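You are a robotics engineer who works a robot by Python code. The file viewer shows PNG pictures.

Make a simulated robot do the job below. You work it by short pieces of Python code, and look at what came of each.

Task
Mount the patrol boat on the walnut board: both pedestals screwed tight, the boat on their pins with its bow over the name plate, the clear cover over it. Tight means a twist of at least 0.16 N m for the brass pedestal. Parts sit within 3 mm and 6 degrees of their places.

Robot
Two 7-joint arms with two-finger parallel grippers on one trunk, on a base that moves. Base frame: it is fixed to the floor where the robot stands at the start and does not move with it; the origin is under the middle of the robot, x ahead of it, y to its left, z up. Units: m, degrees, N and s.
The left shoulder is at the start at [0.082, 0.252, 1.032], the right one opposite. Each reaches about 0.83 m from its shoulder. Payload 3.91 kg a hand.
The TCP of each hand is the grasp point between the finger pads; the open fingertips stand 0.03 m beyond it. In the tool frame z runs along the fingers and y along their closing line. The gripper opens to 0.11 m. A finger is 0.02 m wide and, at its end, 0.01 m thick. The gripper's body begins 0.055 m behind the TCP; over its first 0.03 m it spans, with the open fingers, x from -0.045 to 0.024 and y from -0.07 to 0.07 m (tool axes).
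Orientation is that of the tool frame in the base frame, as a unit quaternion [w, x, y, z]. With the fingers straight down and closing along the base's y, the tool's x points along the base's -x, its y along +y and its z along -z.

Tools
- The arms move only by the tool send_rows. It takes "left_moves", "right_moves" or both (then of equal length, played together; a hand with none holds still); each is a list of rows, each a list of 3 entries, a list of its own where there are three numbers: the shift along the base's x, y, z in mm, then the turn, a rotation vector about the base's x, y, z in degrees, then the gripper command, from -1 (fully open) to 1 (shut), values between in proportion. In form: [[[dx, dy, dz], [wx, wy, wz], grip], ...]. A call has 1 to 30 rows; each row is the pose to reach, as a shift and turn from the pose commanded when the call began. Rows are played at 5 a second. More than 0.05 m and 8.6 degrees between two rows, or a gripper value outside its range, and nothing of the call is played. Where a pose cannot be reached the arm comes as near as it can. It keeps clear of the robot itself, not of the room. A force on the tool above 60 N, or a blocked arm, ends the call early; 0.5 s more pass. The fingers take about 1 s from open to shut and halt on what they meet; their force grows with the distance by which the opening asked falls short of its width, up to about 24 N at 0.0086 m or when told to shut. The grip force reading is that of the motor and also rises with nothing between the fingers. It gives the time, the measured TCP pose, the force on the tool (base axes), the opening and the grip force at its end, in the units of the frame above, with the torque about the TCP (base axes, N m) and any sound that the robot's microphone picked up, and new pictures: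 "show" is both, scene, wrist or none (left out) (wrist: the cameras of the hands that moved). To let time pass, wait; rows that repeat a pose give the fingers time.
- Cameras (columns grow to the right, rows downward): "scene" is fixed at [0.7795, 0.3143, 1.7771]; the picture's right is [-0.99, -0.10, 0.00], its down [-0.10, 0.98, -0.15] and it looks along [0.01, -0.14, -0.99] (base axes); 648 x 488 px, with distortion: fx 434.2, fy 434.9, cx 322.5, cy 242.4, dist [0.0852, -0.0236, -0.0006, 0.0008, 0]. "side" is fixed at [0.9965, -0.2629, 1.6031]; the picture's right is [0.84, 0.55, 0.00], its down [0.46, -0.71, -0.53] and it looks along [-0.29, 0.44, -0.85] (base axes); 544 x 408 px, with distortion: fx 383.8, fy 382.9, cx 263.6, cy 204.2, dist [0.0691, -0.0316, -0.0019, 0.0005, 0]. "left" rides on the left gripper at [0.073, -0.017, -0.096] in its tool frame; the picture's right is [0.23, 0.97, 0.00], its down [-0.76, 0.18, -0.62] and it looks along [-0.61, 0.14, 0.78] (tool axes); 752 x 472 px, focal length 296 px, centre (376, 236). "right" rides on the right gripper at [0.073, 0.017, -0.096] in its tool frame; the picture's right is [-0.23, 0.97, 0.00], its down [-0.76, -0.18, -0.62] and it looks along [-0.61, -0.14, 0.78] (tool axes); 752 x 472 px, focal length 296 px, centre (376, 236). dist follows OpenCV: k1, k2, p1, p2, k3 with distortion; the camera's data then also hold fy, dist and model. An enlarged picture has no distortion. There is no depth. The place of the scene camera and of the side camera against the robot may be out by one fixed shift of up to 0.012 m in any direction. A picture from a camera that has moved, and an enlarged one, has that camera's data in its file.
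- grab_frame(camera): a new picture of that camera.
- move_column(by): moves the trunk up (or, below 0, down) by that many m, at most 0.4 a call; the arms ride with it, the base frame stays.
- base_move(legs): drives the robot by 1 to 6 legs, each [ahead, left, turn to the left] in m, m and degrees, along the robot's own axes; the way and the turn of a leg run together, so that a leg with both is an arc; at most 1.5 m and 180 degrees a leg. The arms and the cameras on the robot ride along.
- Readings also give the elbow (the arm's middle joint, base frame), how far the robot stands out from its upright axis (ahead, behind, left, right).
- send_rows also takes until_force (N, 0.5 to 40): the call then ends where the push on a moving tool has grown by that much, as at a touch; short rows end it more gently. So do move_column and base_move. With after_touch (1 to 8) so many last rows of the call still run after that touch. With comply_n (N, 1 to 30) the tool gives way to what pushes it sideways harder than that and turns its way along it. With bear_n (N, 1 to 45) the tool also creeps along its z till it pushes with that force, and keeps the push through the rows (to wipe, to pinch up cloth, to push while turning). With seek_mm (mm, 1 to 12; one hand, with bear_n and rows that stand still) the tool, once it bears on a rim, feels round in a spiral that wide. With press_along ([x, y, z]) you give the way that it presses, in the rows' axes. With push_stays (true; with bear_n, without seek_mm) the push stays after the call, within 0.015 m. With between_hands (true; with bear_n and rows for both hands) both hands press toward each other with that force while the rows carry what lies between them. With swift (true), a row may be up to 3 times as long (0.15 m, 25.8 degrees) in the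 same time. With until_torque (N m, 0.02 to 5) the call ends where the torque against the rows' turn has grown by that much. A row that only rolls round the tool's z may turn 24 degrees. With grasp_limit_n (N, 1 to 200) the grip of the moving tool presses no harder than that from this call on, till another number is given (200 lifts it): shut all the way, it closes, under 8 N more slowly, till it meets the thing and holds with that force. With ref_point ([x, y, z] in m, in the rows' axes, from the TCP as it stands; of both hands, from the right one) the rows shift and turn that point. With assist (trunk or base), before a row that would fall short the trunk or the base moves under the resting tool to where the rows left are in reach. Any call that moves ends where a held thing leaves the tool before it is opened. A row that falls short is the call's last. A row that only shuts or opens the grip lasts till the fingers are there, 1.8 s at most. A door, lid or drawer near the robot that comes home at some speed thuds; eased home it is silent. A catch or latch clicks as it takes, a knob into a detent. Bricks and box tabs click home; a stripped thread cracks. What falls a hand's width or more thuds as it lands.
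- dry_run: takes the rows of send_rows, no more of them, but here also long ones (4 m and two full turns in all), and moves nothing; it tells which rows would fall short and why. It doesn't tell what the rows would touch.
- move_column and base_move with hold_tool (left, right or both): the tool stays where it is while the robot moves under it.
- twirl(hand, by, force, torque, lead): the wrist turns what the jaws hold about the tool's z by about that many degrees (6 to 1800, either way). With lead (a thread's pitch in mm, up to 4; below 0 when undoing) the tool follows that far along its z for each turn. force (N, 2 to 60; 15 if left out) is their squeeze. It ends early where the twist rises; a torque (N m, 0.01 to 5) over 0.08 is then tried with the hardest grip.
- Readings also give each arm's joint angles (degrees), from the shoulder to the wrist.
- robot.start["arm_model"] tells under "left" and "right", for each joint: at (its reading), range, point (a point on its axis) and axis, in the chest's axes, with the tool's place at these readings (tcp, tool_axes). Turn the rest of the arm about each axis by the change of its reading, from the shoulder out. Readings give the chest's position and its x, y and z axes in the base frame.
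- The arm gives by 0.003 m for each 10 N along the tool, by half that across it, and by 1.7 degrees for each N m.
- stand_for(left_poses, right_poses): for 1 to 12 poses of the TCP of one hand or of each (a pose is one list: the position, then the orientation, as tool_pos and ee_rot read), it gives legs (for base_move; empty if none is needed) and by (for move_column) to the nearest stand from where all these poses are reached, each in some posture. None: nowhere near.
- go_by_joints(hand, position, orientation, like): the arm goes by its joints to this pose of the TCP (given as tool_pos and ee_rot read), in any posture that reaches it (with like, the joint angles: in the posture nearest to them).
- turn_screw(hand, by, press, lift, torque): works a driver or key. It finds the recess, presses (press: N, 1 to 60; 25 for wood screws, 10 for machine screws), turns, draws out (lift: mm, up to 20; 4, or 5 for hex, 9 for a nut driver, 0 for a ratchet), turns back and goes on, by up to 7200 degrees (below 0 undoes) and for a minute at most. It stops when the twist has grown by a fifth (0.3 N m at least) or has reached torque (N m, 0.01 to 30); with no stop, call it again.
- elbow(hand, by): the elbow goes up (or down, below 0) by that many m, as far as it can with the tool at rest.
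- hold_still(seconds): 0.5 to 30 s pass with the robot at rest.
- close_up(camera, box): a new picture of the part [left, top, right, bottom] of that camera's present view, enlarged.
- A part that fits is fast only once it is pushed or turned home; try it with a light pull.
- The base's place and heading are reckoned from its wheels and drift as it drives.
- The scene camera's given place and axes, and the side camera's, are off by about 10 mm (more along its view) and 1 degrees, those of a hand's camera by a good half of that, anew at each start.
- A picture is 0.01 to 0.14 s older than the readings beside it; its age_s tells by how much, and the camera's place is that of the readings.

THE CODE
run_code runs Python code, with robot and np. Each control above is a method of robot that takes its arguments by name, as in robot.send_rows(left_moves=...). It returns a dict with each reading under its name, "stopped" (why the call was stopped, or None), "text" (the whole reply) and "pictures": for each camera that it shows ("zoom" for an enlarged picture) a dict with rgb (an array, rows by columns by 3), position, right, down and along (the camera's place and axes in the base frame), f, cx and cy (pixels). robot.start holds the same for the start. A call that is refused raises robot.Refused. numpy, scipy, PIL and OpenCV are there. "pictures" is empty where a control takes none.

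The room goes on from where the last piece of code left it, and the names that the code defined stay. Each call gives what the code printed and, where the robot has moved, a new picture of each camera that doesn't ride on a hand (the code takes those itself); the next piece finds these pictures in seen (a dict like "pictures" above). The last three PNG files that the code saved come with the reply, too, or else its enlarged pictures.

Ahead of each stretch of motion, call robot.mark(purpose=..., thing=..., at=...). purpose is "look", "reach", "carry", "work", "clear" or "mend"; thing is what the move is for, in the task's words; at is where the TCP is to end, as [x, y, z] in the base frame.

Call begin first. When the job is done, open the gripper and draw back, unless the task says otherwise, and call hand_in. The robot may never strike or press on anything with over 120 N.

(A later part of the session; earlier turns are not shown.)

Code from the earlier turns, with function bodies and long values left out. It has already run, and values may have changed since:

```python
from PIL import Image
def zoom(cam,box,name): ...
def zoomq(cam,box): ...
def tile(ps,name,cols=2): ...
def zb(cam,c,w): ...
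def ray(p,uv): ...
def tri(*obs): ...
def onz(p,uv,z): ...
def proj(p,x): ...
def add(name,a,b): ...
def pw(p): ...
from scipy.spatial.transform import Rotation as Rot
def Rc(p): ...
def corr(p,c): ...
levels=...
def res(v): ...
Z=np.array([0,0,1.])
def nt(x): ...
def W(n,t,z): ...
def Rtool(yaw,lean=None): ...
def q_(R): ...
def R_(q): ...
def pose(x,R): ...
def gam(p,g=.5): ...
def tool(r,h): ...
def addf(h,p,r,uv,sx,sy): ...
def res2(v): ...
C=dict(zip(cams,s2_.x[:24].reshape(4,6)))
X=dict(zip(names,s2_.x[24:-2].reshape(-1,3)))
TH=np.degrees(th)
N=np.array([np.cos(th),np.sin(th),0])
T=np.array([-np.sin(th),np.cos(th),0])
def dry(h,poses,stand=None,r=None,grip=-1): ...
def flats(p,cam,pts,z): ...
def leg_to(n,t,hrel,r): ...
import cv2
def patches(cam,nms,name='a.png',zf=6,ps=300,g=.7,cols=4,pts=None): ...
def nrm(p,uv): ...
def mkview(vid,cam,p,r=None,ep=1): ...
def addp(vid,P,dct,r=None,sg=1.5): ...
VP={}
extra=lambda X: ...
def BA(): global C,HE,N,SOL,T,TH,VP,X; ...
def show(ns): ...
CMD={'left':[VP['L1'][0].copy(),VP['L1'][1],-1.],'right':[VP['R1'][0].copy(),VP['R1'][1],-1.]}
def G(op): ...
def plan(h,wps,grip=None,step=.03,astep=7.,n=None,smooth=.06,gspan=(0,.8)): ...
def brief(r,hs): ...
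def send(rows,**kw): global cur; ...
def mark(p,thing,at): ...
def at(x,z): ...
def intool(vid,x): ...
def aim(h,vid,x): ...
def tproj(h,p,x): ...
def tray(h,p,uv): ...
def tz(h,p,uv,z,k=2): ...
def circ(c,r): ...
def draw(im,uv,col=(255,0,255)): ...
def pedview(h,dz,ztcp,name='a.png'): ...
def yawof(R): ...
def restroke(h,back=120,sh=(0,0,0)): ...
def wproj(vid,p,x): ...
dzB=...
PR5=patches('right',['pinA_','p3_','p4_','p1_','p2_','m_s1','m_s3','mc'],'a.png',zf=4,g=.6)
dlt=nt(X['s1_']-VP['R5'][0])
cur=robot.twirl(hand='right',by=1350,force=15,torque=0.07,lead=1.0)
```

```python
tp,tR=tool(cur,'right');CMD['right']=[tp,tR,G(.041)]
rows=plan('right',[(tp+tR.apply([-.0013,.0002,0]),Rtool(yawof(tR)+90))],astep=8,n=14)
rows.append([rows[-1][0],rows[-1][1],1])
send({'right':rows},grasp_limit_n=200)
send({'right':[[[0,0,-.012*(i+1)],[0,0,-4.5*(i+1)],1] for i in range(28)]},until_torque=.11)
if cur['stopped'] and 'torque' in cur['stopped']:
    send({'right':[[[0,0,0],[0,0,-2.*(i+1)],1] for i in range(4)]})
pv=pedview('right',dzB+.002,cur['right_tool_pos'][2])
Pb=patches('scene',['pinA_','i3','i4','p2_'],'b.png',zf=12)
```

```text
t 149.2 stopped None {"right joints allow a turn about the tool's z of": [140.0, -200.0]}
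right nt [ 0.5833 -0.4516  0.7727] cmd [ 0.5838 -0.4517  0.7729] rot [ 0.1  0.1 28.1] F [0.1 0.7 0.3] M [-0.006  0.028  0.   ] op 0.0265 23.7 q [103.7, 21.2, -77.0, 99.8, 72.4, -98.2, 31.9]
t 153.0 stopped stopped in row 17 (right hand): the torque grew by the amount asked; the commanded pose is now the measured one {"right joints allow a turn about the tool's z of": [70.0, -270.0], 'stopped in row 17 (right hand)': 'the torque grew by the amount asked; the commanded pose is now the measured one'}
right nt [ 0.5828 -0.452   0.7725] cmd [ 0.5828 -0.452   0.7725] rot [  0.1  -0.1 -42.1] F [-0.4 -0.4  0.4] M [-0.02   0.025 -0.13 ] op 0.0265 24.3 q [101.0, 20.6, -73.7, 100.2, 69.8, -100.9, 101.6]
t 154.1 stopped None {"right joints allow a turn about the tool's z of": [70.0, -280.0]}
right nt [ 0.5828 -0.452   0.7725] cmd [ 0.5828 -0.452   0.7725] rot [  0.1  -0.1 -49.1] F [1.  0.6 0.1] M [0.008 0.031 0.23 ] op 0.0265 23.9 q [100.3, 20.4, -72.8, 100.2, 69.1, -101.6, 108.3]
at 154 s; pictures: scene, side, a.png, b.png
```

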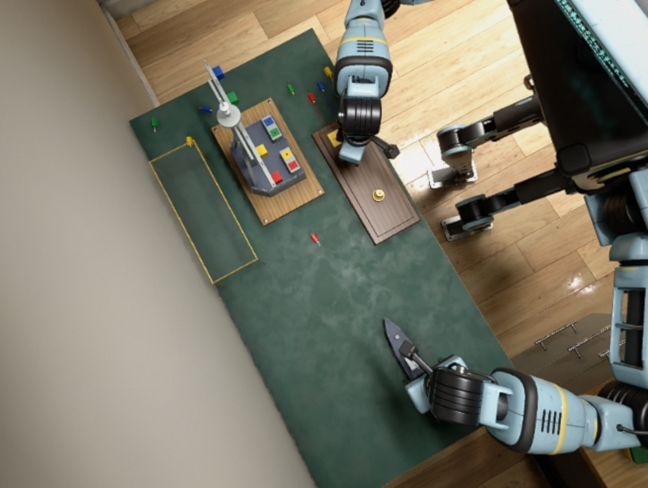

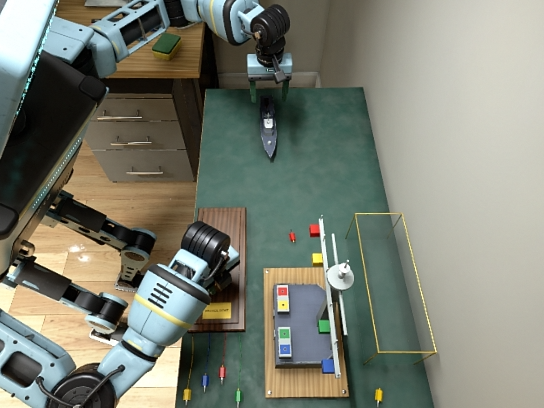

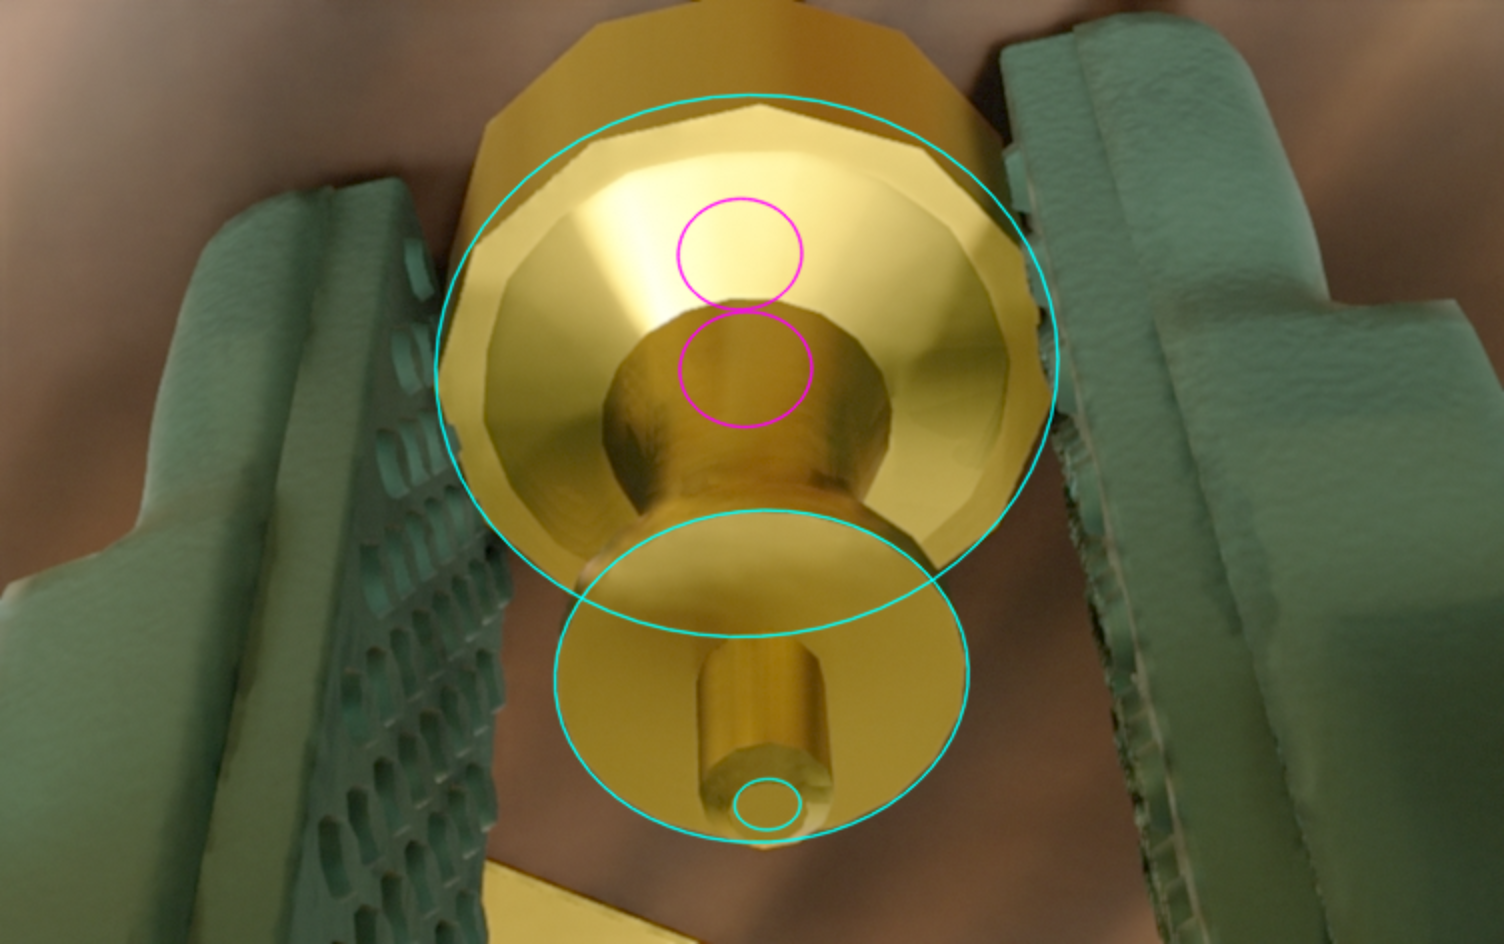

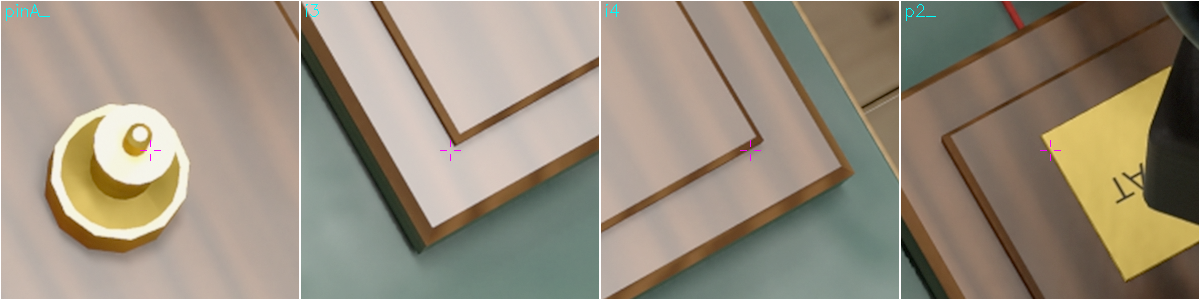

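```python
Rb=Rtool(TH+90)
LC=[(W(.80,-.3,.92),Rb),(W(.95,-.40,.90),Rb),(W(.957,-.471,.89),Rb),(W(.957,-.471,.82),Rb),(W(.95,-.471,.85),Rb),(W(.93,-.2,.87),Rb),(W(.85,-.2,.98),Rb)]
for st in [(0.28,-0.38,-15),(0.30,-0.40,-15),(0.32,-0.36,-15),(0.33,-0.33,-15),(0.28,-0.36,-25),(0.26,-0.38,-30)]:
    print(st,dry('left',LC,st,cur)['text'])
print(dry('left',[(W(.65,-.1,.98),Rb),(W(.584,-.39,.985),Rb),(W(.584,-.39,.84),Rb)],None,cur)['text'])
def Rfwd(head,pitch):
    z=np.cos(np.radians(pitch))*(np.cos(np.radians(head))*N+np.sin(np.radians(head))*T)+np.sin(np.radians(pitch))*Z
    y=np.cross(Z,z);y/=np.linalg.norm(y);return Rot.from_matrix(np.c_[np.cross(y,z),y,z])
p0=CMD['right'][0]
for x,hd,pt in [(W(.27,-.72,.72),45,5),(W(.27,-.68,.70),40,5),(W(.30,-.66,.72),40,0),(W(.27,-.62,.68),35,5),(W(.45,-.75,.82),70,-5)]:
    print(nt(x),dry('right',[(p0+[0,0,.06],CMD['right'][1]),(W(.42,-.62,.83),Rfwd(0,-55)),(x,Rfwd(hd,pt))],None,cur)['text'])
```

```text
(0.28, -0.38, -15) every row is in reach
(0.3, -0.4, -15) every row is in reach
(0.32, -0.36, -15) every row is in reach
(0.33, -0.33, -15) every row is in reach
(0.28, -0.36, -25) every row is in reach
(0.26, -0.38, -30) every row is in reach
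left hand would fall short: row 3 (row 3: the arm would meet the other arm; short by 0.084 m and 0.0 degrees; the last pose is in reach with the trunk moved by -0.1 m; with assist the robot looks for a place from which the rows are in reach)
[ 0.27 -0.72  0.72] right hand would fall short: row 2, 3 (row 2: joint 4 at its end (1 is at the shoulder); short by 0.073 m and 19.0 degrees; another posture of the arm reaches the last pose; with assist the robot looks for a place from which the rows are in reach)
[ 0.27 -0.68  0.7 ] right hand would fall short: row 2, 3 (row 2: joint 4 at its end (1 is at the shoulder); short by 0.073 m and 19.0 degrees; another posture of the arm reaches the last pose; with assist the robot looks for a place from which the rows are in reach)
[ 0.3  -0.66  0.72] right hand would fall short: row 2, 3 (row 2: joint 4 at its end (1 is at the shoulder); short by 0.073 m and 19.0 degrees; another posture of the arm reaches the last pose; with assist the robot looks for a place from which the rows are in reach)
[ 0.27 -0.62  0.68] right hand would fall short: row 2, 3 (row 2: joint 4 at its end (1 is at the shoulder); short by 0.073 m and 19.0 degrees; another posture of the arm reaches the last pose; with assist the robot looks for a place from which the rows are in reach)
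[ 0.45 -0.75  0.82] right hand would fall short: row 2, 3 (row 2: joint 4 at its end (1 is at the shoulder); short by 0.073 m and 19.0 degrees; another posture of the arm reaches the last pose; with assist the robot looks for a place from which the rows are in reach)
at 154 s; pictures: scene, side
```

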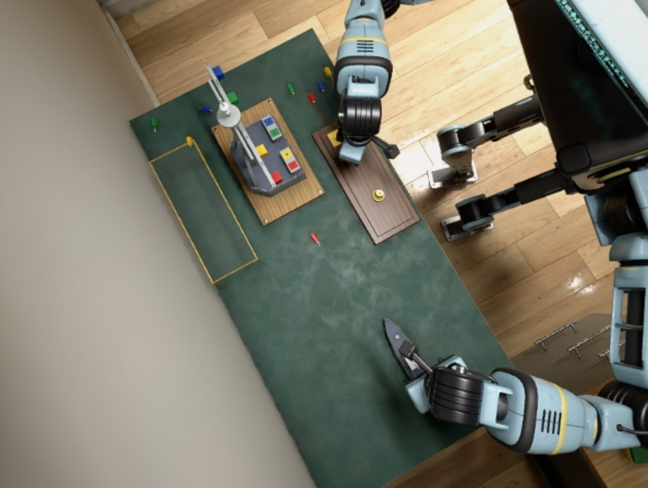

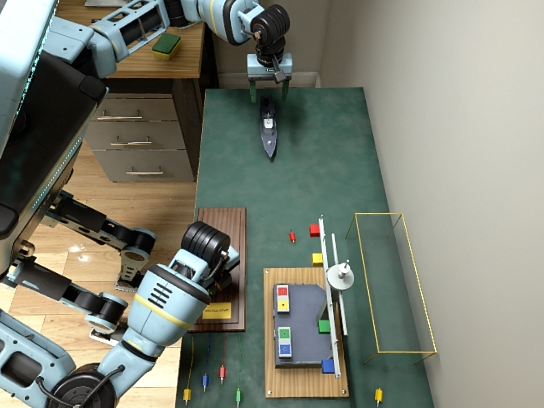

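```python
p0=CMD['right'][0].copy();R0c=CMD['right'][1]
for x,hd,pt in [(W(.27,-.70,.70),35,0),(W(.27,-.72,.68),30,0),(W(.27,-.66,.68),30,0)]:
    wps=[(p0+[0,0,.045],R0c),(W(.55,-.50,.85),Rtool(TH-35)),(W(.40,-.72,.80),Rfwd(5,-62)),(x,Rfwd(hd,pt))]
    print(nt(x),dry('right',wps,None,cur)['text'])
```

```text
[ 0.27 -0.7   0.7 ] every row is in reach
[ 0.27 -0.72  0.68] every row is in reach
[ 0.27 -0.66  0.68] every row is in reach
at 154 s; pictures: scene, side
```

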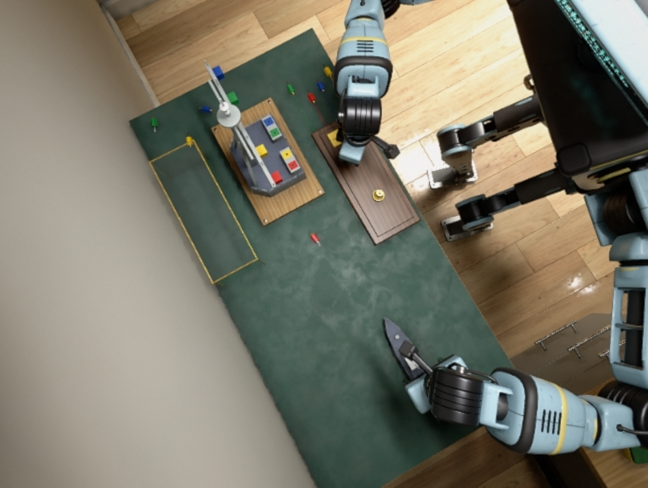

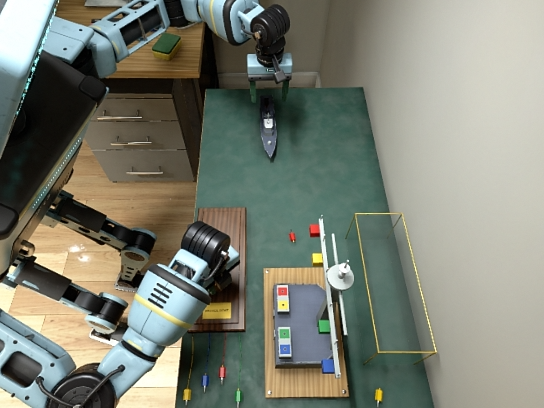

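```python
xr=W(.27,-.68,.70)
mark('clear','second brass pedestal',xr)
CMD['right'][2]=G(.055)
wps=[(p0+[0,0,.06],R0c),(W(.55,-.50,.855),Rtool(TH-35)),(W(.40,-.72,.80),Rfwd(5,-62)),(xr,Rfwd(32,0))]
rows=[[[0,0,0],[0,0,0],G(.055)]]+plan('right',wps,-1,step=.035,astep=7.5,smooth=.025,gspan=(.2,.8))
print(len(rows),np.round([nt(np.array(r[0])) for r in rows[:6]],1))
o=robot.dry_run(right_moves=rows);print(o['text'])
if 'every row' in o['text']:
    send({'right':rows})
    R6=robot.grab_frame(camera='right')['pictures']['right']
    PL5=patches('left',['gun','ball','mast','st_a','st_b'],'a.png',zf=4,g=.7)
    bz=zoomq('left',[180,0,600,264]);u=proj(corr(R6,C['right']),W(.584,-.39,.79));rz=zb('right',u,126)
    tile([gam(R6,.7),gam(bz,.7),gam(rz,.7)],'b.png')
```

```text
24 [[  0.    0.    0. ]
 [ -0.   -0.   13.4]
 [ -0.6  -0.8  39.3]
 [ -7.4 -10.8  62.8]
 [-22.  -32.2  74.6]
 [-38.7 -56.6  78.8]]
every row is in reach
t 159.7 stopped None {"right joints allow a turn about the tool's z of": [180.0, -160.0]}
right nt [ 0.2709 -0.6801  0.701 ] cmd [ 0.27 -0.68  0.7 ] rot [ 69.  -59.5  25.4] F [-0.3 -0.1  0. ] M [ 0.003 -0.05   0.02 ] op 0.1083 0.0 q [96.3, 87.6, -147.8, 110.6, 48.0, 72.0, -13.3]
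at 160 s; pictures: scene, side, a.png, b.png
```

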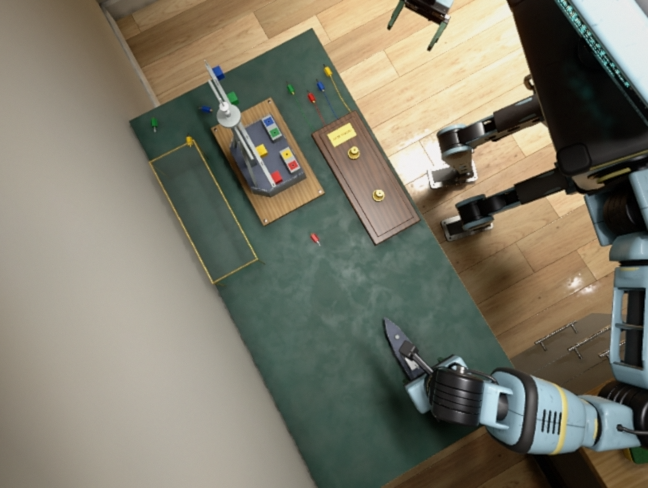

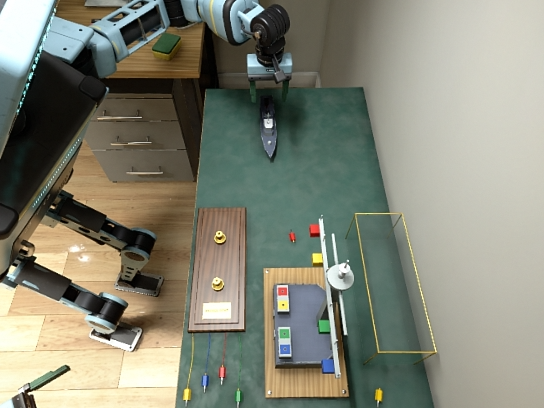

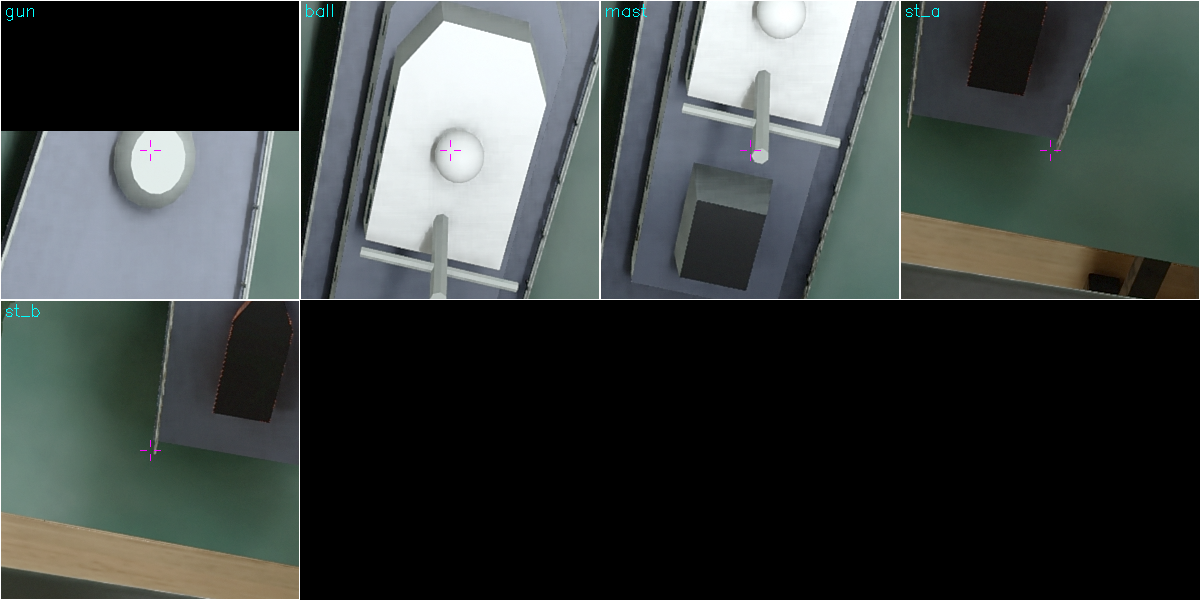

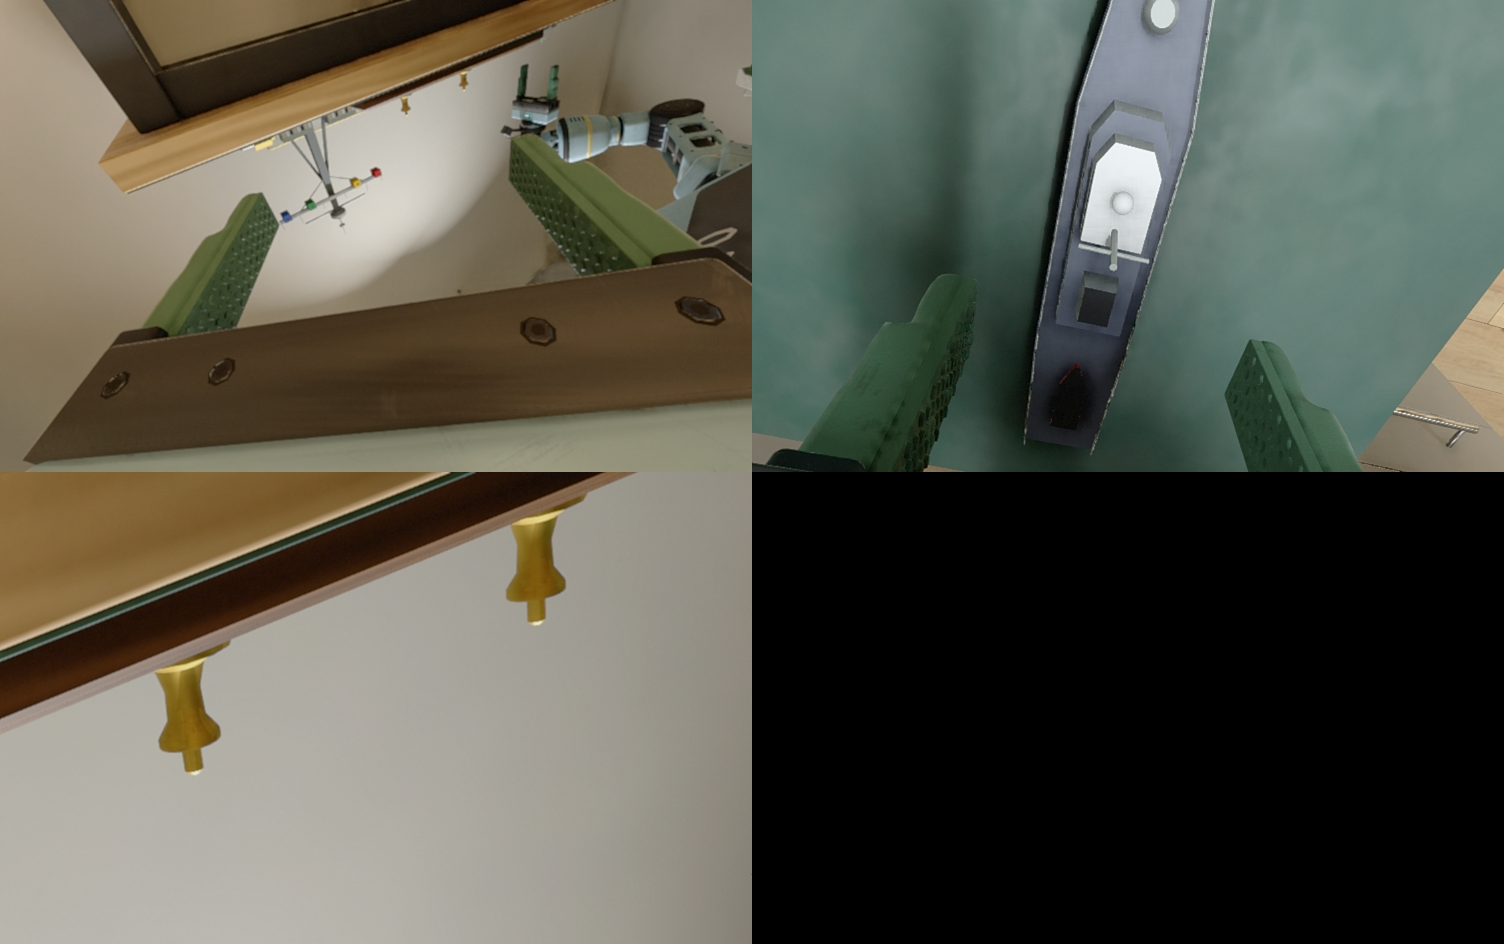

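```python
addp('L5',PL5,{'gun':(158,163),'ball':(458.5,155),'mast':(760,156),'st_a':(1057,152),'st_b':(155,453)})
BA();show(['bow','gun','ball','mast','st_a','st_b']);print(nt(VP['L5'][0]),yawof(VP['L5'][1])-TH)
for n in ['bow','gun','ball','mast','st_a','st_b']: print(n,intool('L5',X[n]))
sft=W(0,-.0035,0)
for n in ['p1','p2','p3','p4']: X[n+'f']=X[n+'_']+sft;levels.append([n,n+'f'])
X['PA']=X['pinA_']+sft;X['PB']=at(X['s1_'],X['PA'][2])+sft
nn=['PA','PB','p1f','p2f','p3f','p4f','bow','gun']
Pb=patches('scene',nn,'a.png',zf=12);Pc=patches('side',nn,'b.png',zf=12);PR6=patches('right',['PA','PB','m_top','m_end1'],'c.png',zf=12)
```

```text
cost 56.3 TH 33.51 w [0.0096 0.03  ] he [[-2.6989 -1.919  -1.8687]
 [-9.4051 -6.5342  8.6876]] [[ 0.1581  0.1014 -0.0924]
 [ 0.1608  0.3111 -0.0652]] ep [[ 0.001   0.0004 -0.0108]] bad []
bow [ 0.7142 -0.0742  0.7453]
gun [ 0.7129 -0.0229  0.7547]
ball [0.7111 0.0331 0.7756]
mast [0.7104 0.0492 0.7971]
st_a [0.6867 0.1775 0.7514]
st_b [0.7247 0.1785 0.7514]
[0.7121 0.0497 0.8793] -268.10736852310015
bow [0.1236 0.002  0.1342]
gun [0.0723 0.0015 0.1247]
ball [0.0164 0.0015 0.1037]
mast [0.0003 0.0016 0.0822]
st_a [-0.1288  0.0211  0.1278]
st_b [-0.1285 -0.0169  0.1277]
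at 160 s; pictures: a.png, b.png, c.png
```

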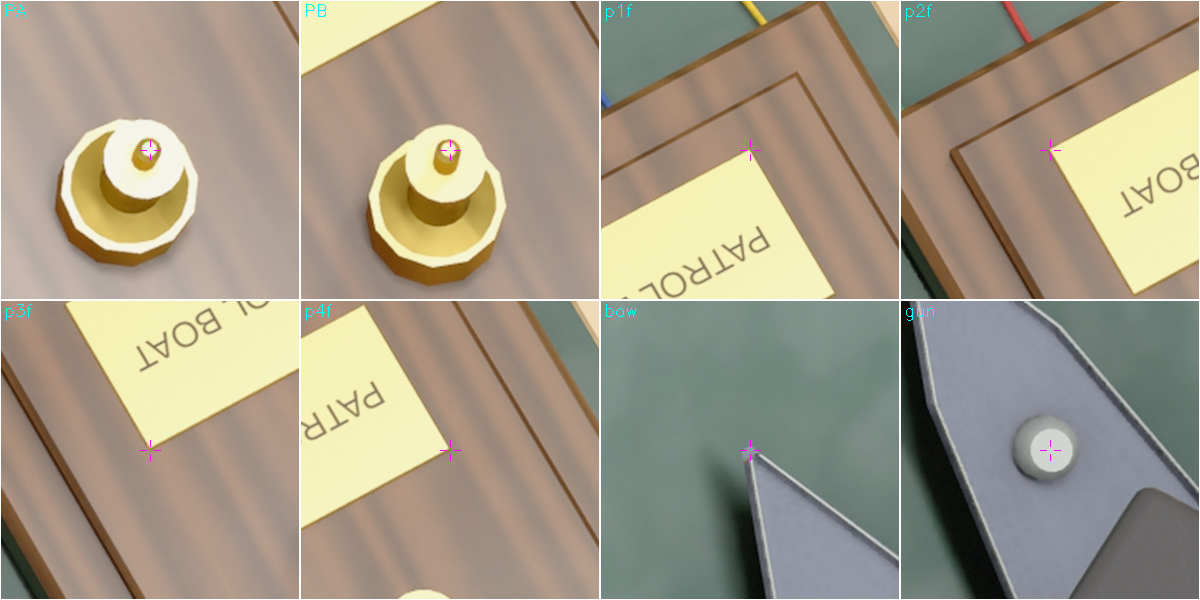

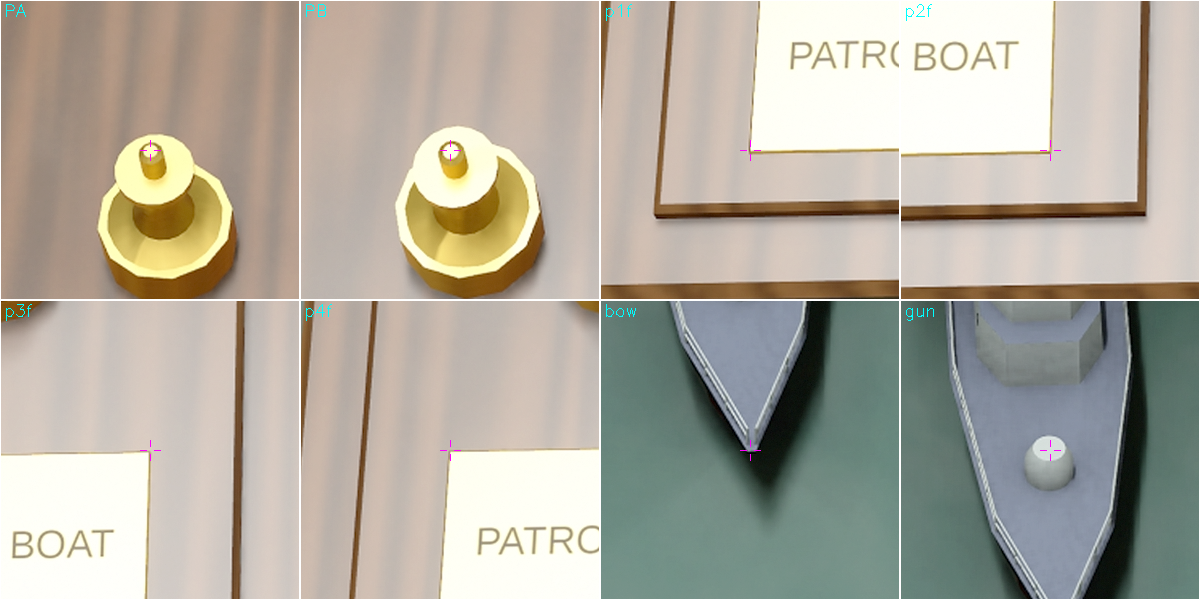

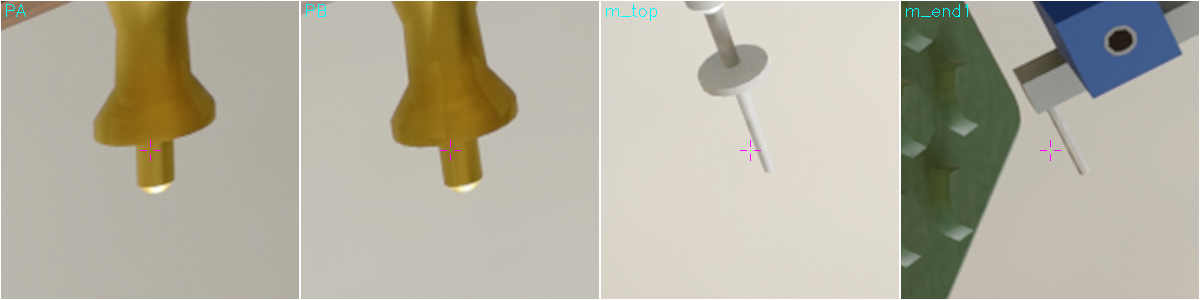

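```python
addp('scene',Pb,{'PA':(149,149.5),'PB':(448.5,149),'p1f':(750,149),'p2f':(1049,150),'p3f':(149.5,449),'p4f':(450,449)},sg=1.)
addp('side',Pc,{'PA':(151,152),'PB':(451,151),'p1f':(750.5,152),'p2f':(1051,152),'p3f':(150,452),'p4f':(450,451.5)},sg=1.)
BA();show(['PA','PB']);d=X['PA']-X['PB'];PY=np.degrees(np.arctan2(d[1],d[0]));print(PY-TH,np.linalg.norm(d))
BC=(X['bow']+(X['st_a']+X['st_b'])/2)/2;bd=(X['st_a']+X['st_b'])/2-X['bow'];BY=np.degrees(np.arctan2(bd[1],bd[0]));print(nt(BC),BY-TH,np.linalg.norm(bd[:2]))
mark('reach','patrol boat',at(BC,.756))
Rg=Rot.from_euler('z',BY-yawof(VP['L5'][1]),degrees=True)*CMD['left'][1]
rows=plan('left',[(aim('left','L5',at(BC,.756)),Rg)],G(.066),step=.025)
rows.append([rows[-1][0],rows[-1][1],1])
send({'left':rows},grasp_limit_n=16)
PL6=patches('left',['ball','mast','gun','st_a'],'a.png',zf=3,g=.7)
L6=robot.grab_frame(camera='left')['pictures']['left'];tile([gam(L6,.7),gam(zb('side',(268,127),100),.7)],'b.png')
Pb=patches('scene',['bow','gun'],'c.png',zf=12)
```

```text
cost 57.4 TH 33.5 w [0.0096 0.03  ] he [[-2.6978 -1.9193 -1.8666]
 [-9.4006 -6.5376  8.6892]] [[ 0.1573  0.1015 -0.0921]
 [ 0.159   0.3127 -0.0649]] ep [[ 0.001   0.0005 -0.0109]] bad []
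PA [ 0.5834 -0.3322  0.7801]
PB [ 0.5839 -0.4524  0.7807]
90.26713097791205 0.12025326443685111
[0.7099 0.0519 0.7484] 91.91481011368035 0.25226702288119945
t 162.7 stopped None {"left joints allow a turn about the tool's z of": [120.0, -220.0]}
left nt [0.7084 0.0512 0.7555] cmd [0.7089 0.0516 0.7567] rot [ 0.   0.3 92. ] F [-0.7 -0.4  0.1] M [-0.047  0.019  0.04 ] op 0.0453 14.1 q [100.9, 74.4, -76.9, 99.5, -97.4, 82.3, -48.1]
at 163 s; pictures: scene, side, a.png, b.png, c.png
```

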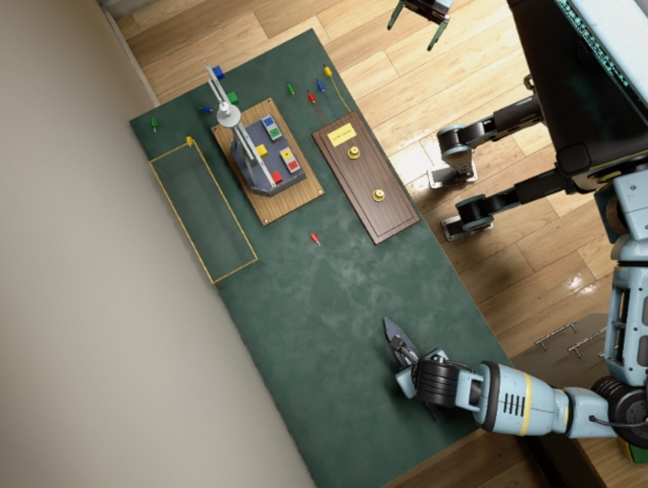

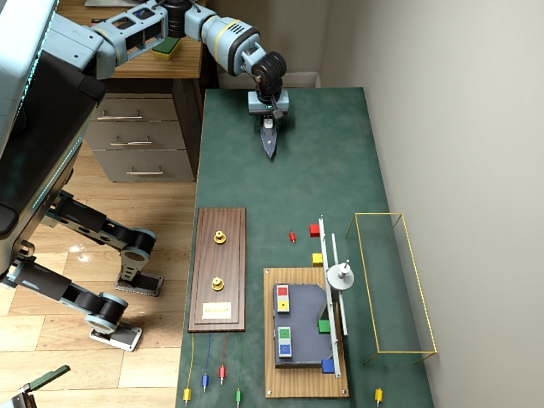

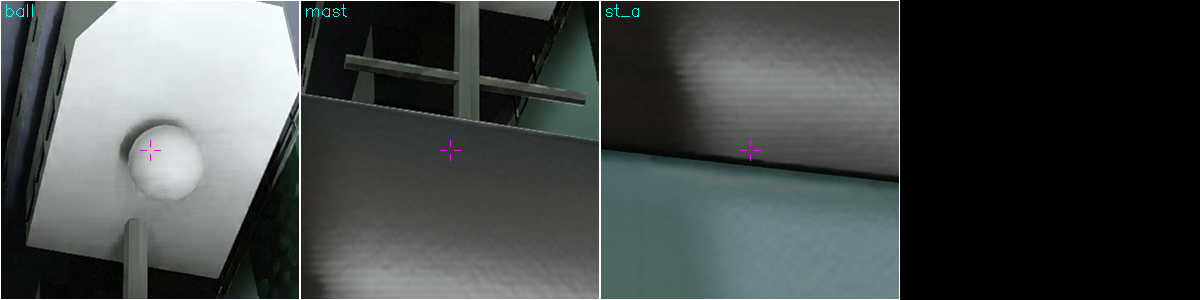

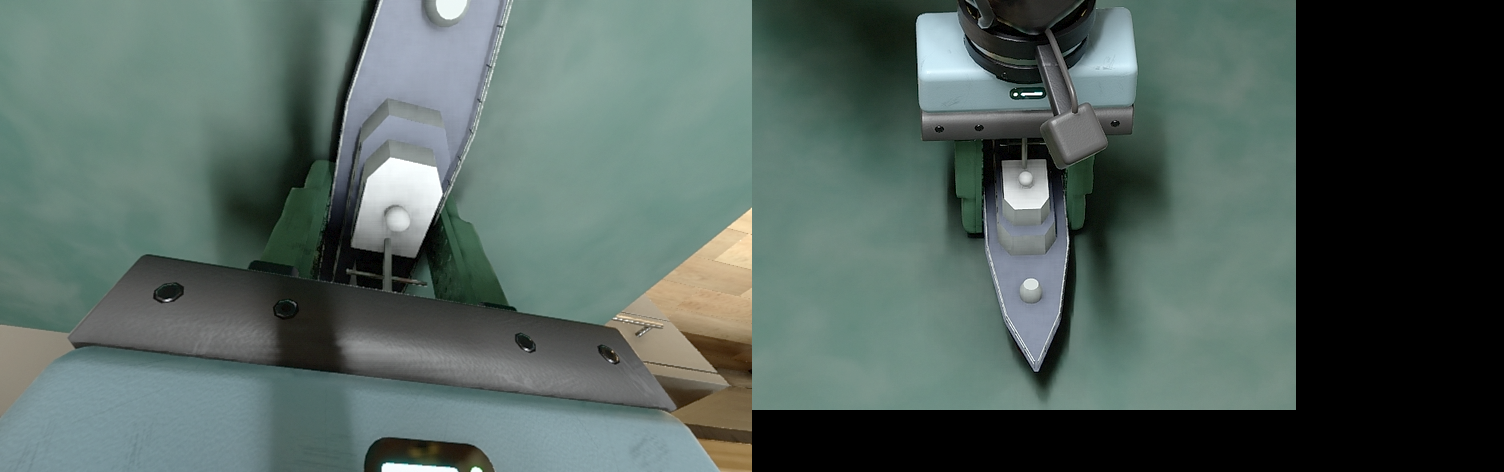

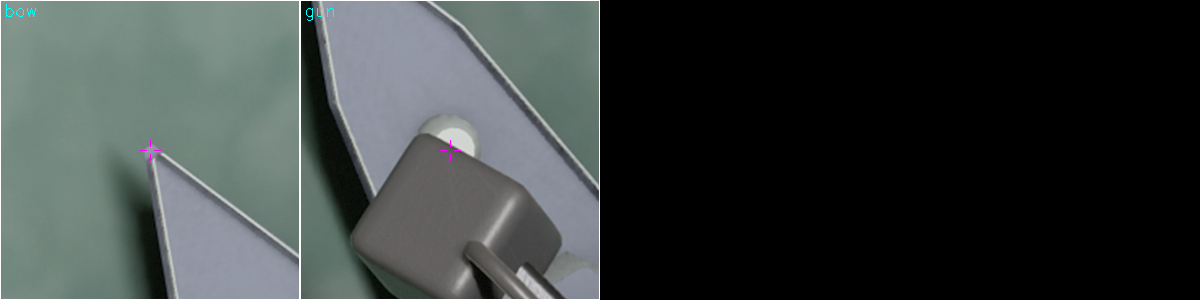

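```python
PM=(X['PA']+X['PB'])/2
mark('carry','patrol boat',at(PM,.812))
p0=CMD['left'][0].copy();Rp_=Rot.from_euler('z',PY-BY,degrees=True)*CMD['left'][1]
send({'left':plan('left',[(p0+[0,0,.06],),(W(.67,-.08,.855),),(at(PM,.853)+T*.04,Rp_),(at(PM,.838),)],step=.03,smooth=.04)})
u=proj(corr(R6,C['right']),at(PM,.805));rz=zb('right',u,126)
Image.fromarray(cv2.resize(gam(rz,.5),None,fx=2,fy=2)).save('a.png')
L7=robot.grab_frame(camera='left')['pictures']['left'];tile([gam(L7,.7),gam(zb('side',(215,270),170),.7),gam(zb('scene',(366,175),160),.7)],'b.png')
```

```text
t 167.1 stopped None {"left joints allow a turn about the tool's z of": [180.0, -160.0]}
left nt [ 0.5842 -0.3924  0.8383] cmd [ 0.5837 -0.3923  0.838 ] rot [-0.2  0.2 90.2] F [-0.9  0.  -1.5] M [ 0.003 -0.014  0.03 ] op 0.0453 14.3 q [114.7, 13.4, -80.2, 97.8, -97.8, 98.5, 8.3]
at 167 s; pictures: scene, side, a.png, b.png
```

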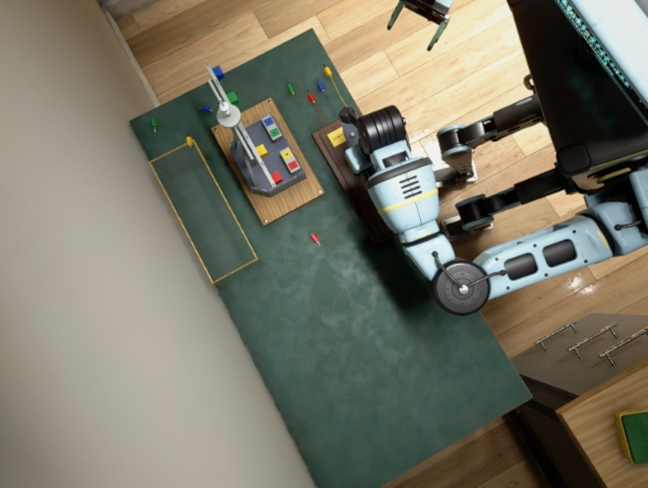

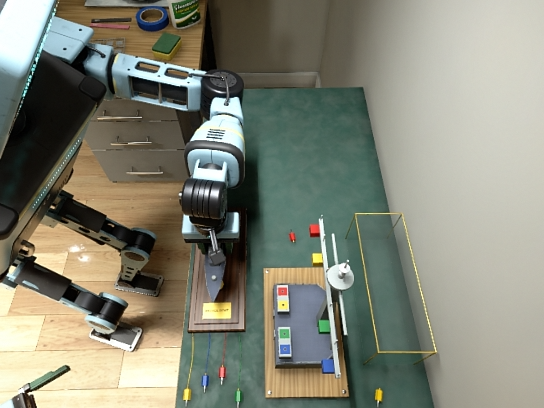

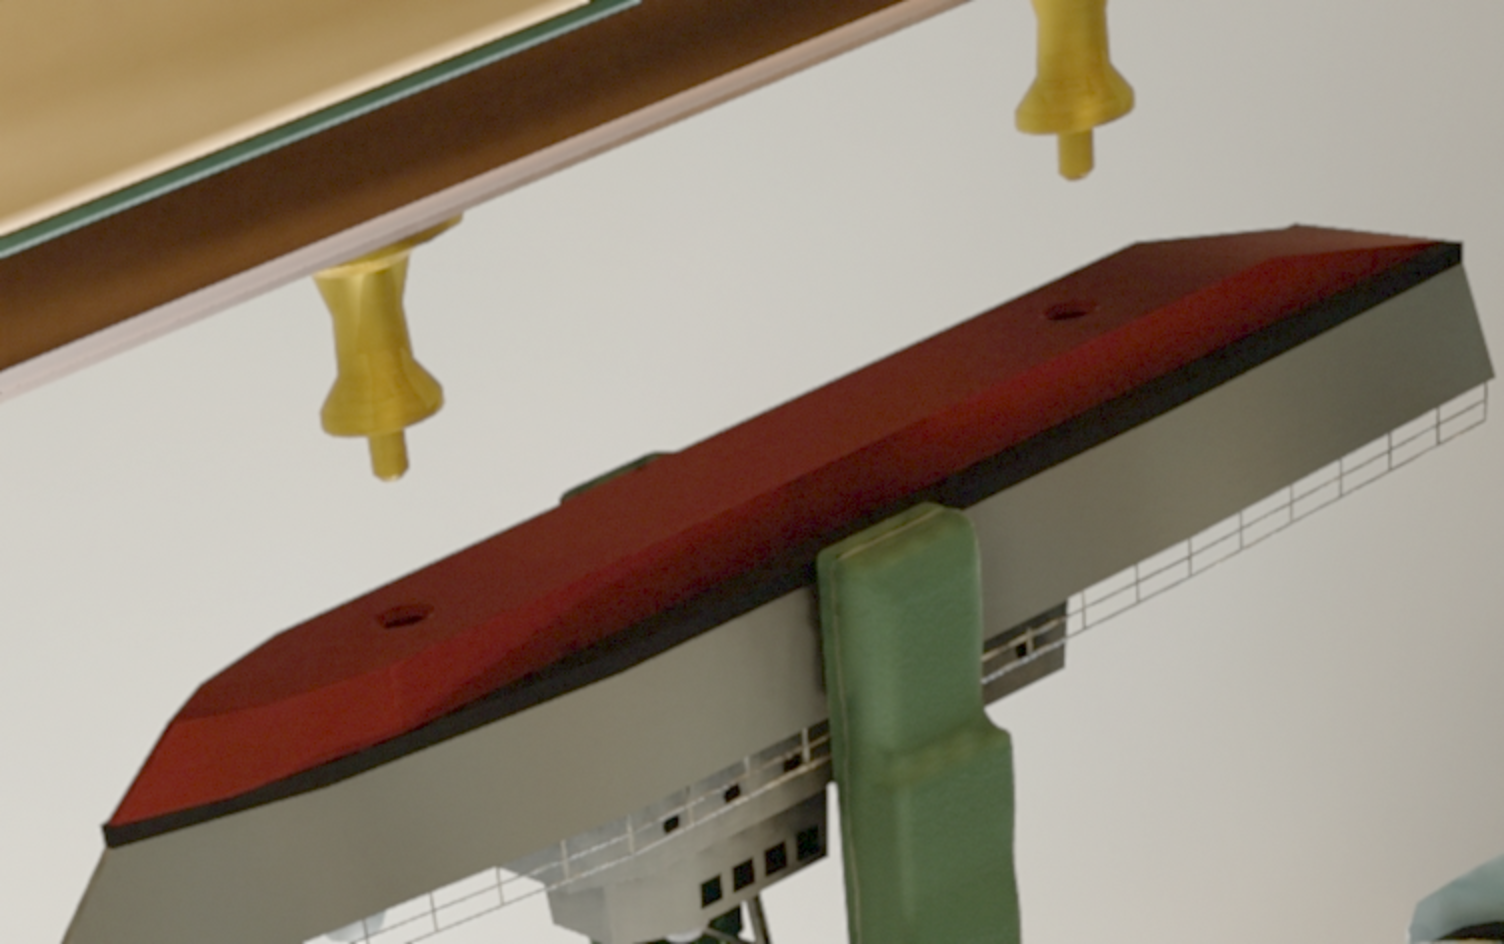

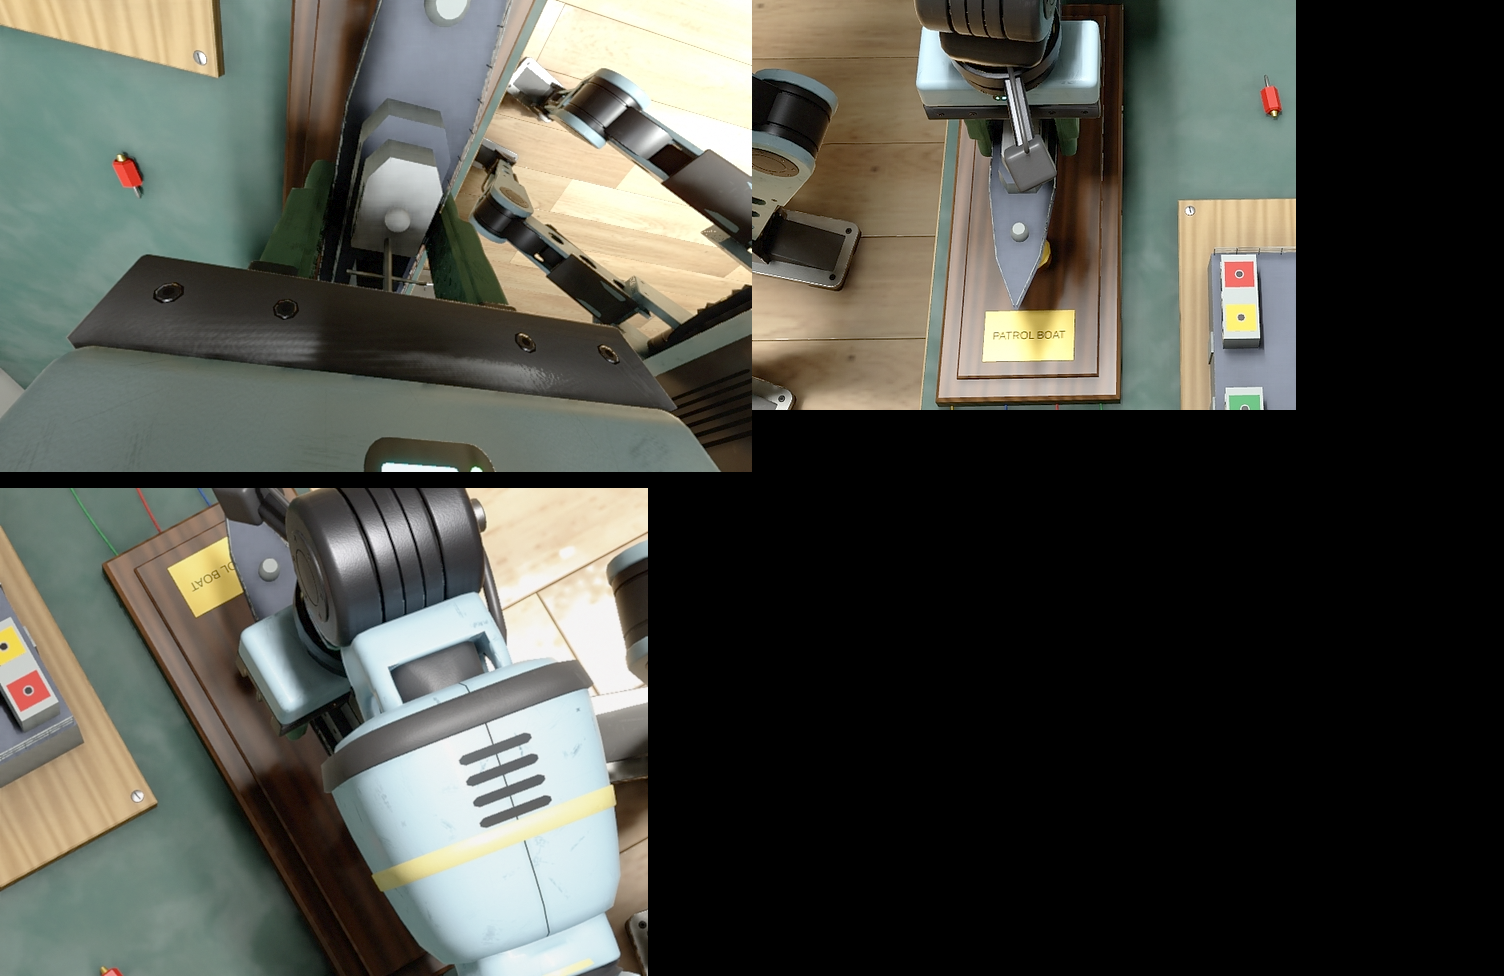

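```python
Qb=Rot.from_euler('z',PY-BY,degrees=True)
def boatpts(dz): return {n:Qb.apply(X[n]-at(BC,0))+at(PM,dz) for n in ['bow','gun','ball','mast','st_a','st_b']}
bp=boatpts(.082)
Pc=patches('side',['bow','gun'],'a.png',zf=12,pts=bp);Pb=patches('scene',['gun','bow'],'b.png',zf=12,pts=bp)
tile([np.array(Image.open('a.png'))[:,:600],np.array(Image.open('b.png'))[:,:600]],'a.png')
PL7=patches('left',['m_s3','mc','g2','ball'],'b.png',zf=4,pts=bp)
PR7=patches('right',['PA','PB'],'c.png',zf=12,ps=470,g=.45,cols=2,pts={'PA':X['PA']+[0,0,.012],'PB':X['PB']+[0,0,.012]})
```

```text
at 167 s; pictures: a.png, b.png, c.png
```

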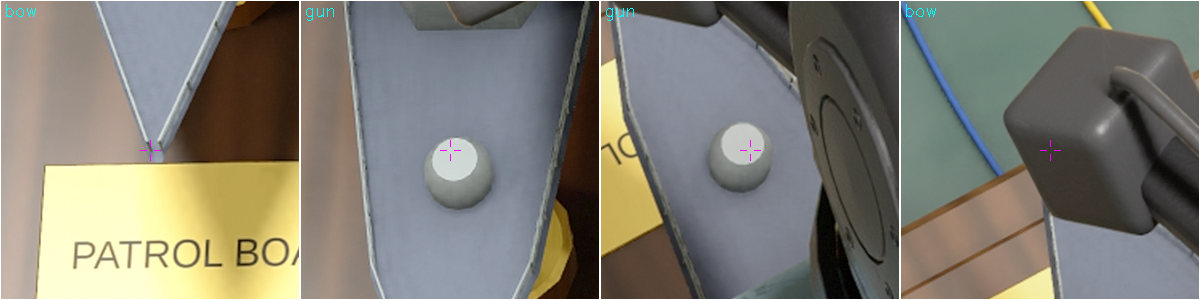

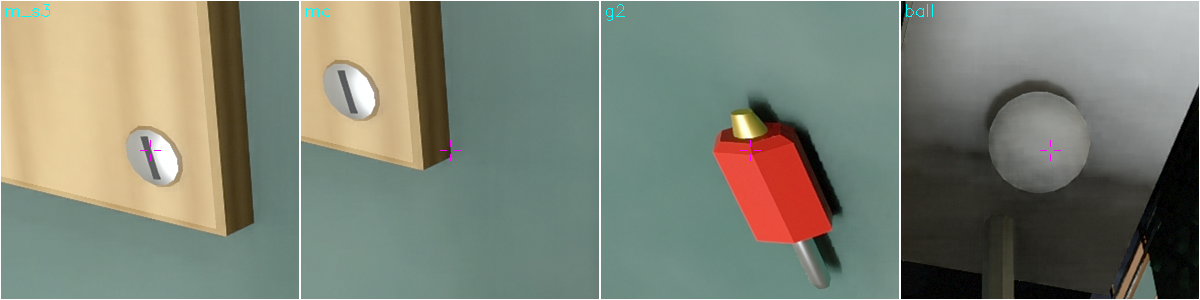

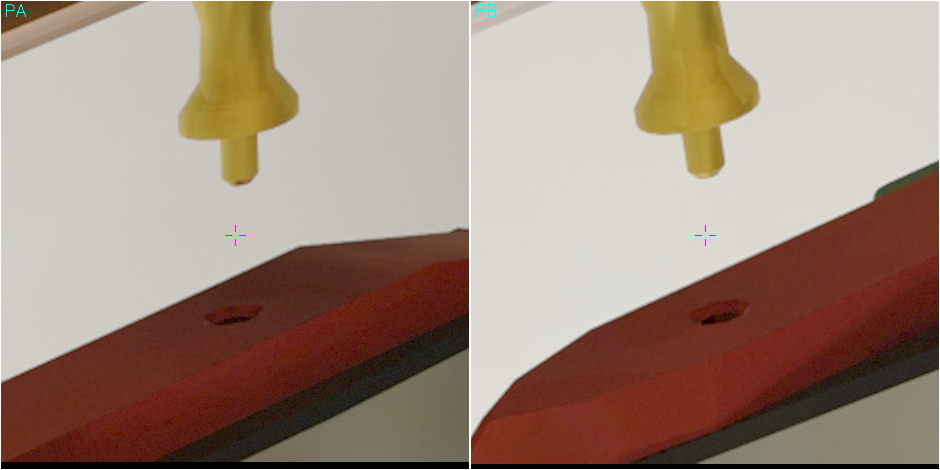

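```python
def po(P,k,uv): cam,p,o=P[k];return (corr(p,C[cam]),np.array(uv)+o)
gun=tri(po(Pc,'gun',(455,159)),po(Pb,'gun',(743-600,144)));print('gun off',nt(gun[0]-bp['gun']),gun[1])
print('bow off',nt(onz(*po(Pc,'bow',(156.5,160)),bp['bow'][2]+gun[0][2]-bp['gun'][2])-bp['bow']))
addp('L7',PL7,{'m_s3':(151,157),'mc':(451,156),'g2':(750,154),('g2','g1'):(713,151),('g2','g3'):(792,242),('g2','g4'):(757,239)})
BA();PM=(X['PA']+X['PB'])/2;print('tcp off',nt(VP['L7'][0]-at(PM,.838)),(VP['L7'][1]*Rtool(PY).inv()).as_rotvec(degrees=True))
print('ball in tool',tz('left',PL7['ball'][1],np.array([1039.5,142])+PL7['ball'][2],-.0198),'expected x',np.linalg.norm((X['ball']-BC)[:2]))
for k,pin,hole in [('PA',(239,184),(234,315)),('PB',(707,176),(720,313))]:
    o,d1=ray(*po(PR7,k,pin));o,d2=ray(*po(PR7,k,hole));D=np.linalg.norm((X[k]-o)[:2])
    a1,a2=[np.arctan2(d@T,d@N) for d in(d1,d2)]
    print(k,'az',np.degrees(a1),'left off mm',(a2-a1)*D*1000,'dz',D*(d2[2]/np.hypot(*d2[:2])-d1[2]/np.hypot(*d1[:2])))
```

```text
gun off [ 0.0008 -0.0016  0.    ] [0.00010905634017186588, 0.00010905634017174218]
bow off [ 0.0012 -0.0018  0.    ]
cost 59.0 TH 33.5 w [0.0096 0.03  ] he [[-2.7304 -1.8891 -1.9112]
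 [-9.4013 -6.5632  8.6762]] [[ 0.1892  0.1043 -0.0816]
 [ 0.1647  0.3226 -0.0656]] ep [[ 0.001   0.0005 -0.0109]] bad []
tcp off [ 0.0015 -0.0007 -0.0011] [-0.2446 -0.0109 -0.0863]
ball in tool [ 0.0184  0.0007 -0.0198] expected x 0.018873156916834135
PA az 44.54706513931254 left off mm -1.2338884648764785 dz 0.017375156931921636
PB az 34.14613211088103 left off mm -0.9673525588754198 dz 0.017752069700024378
at 167 s; pictures: none, as the robot has not moved
```

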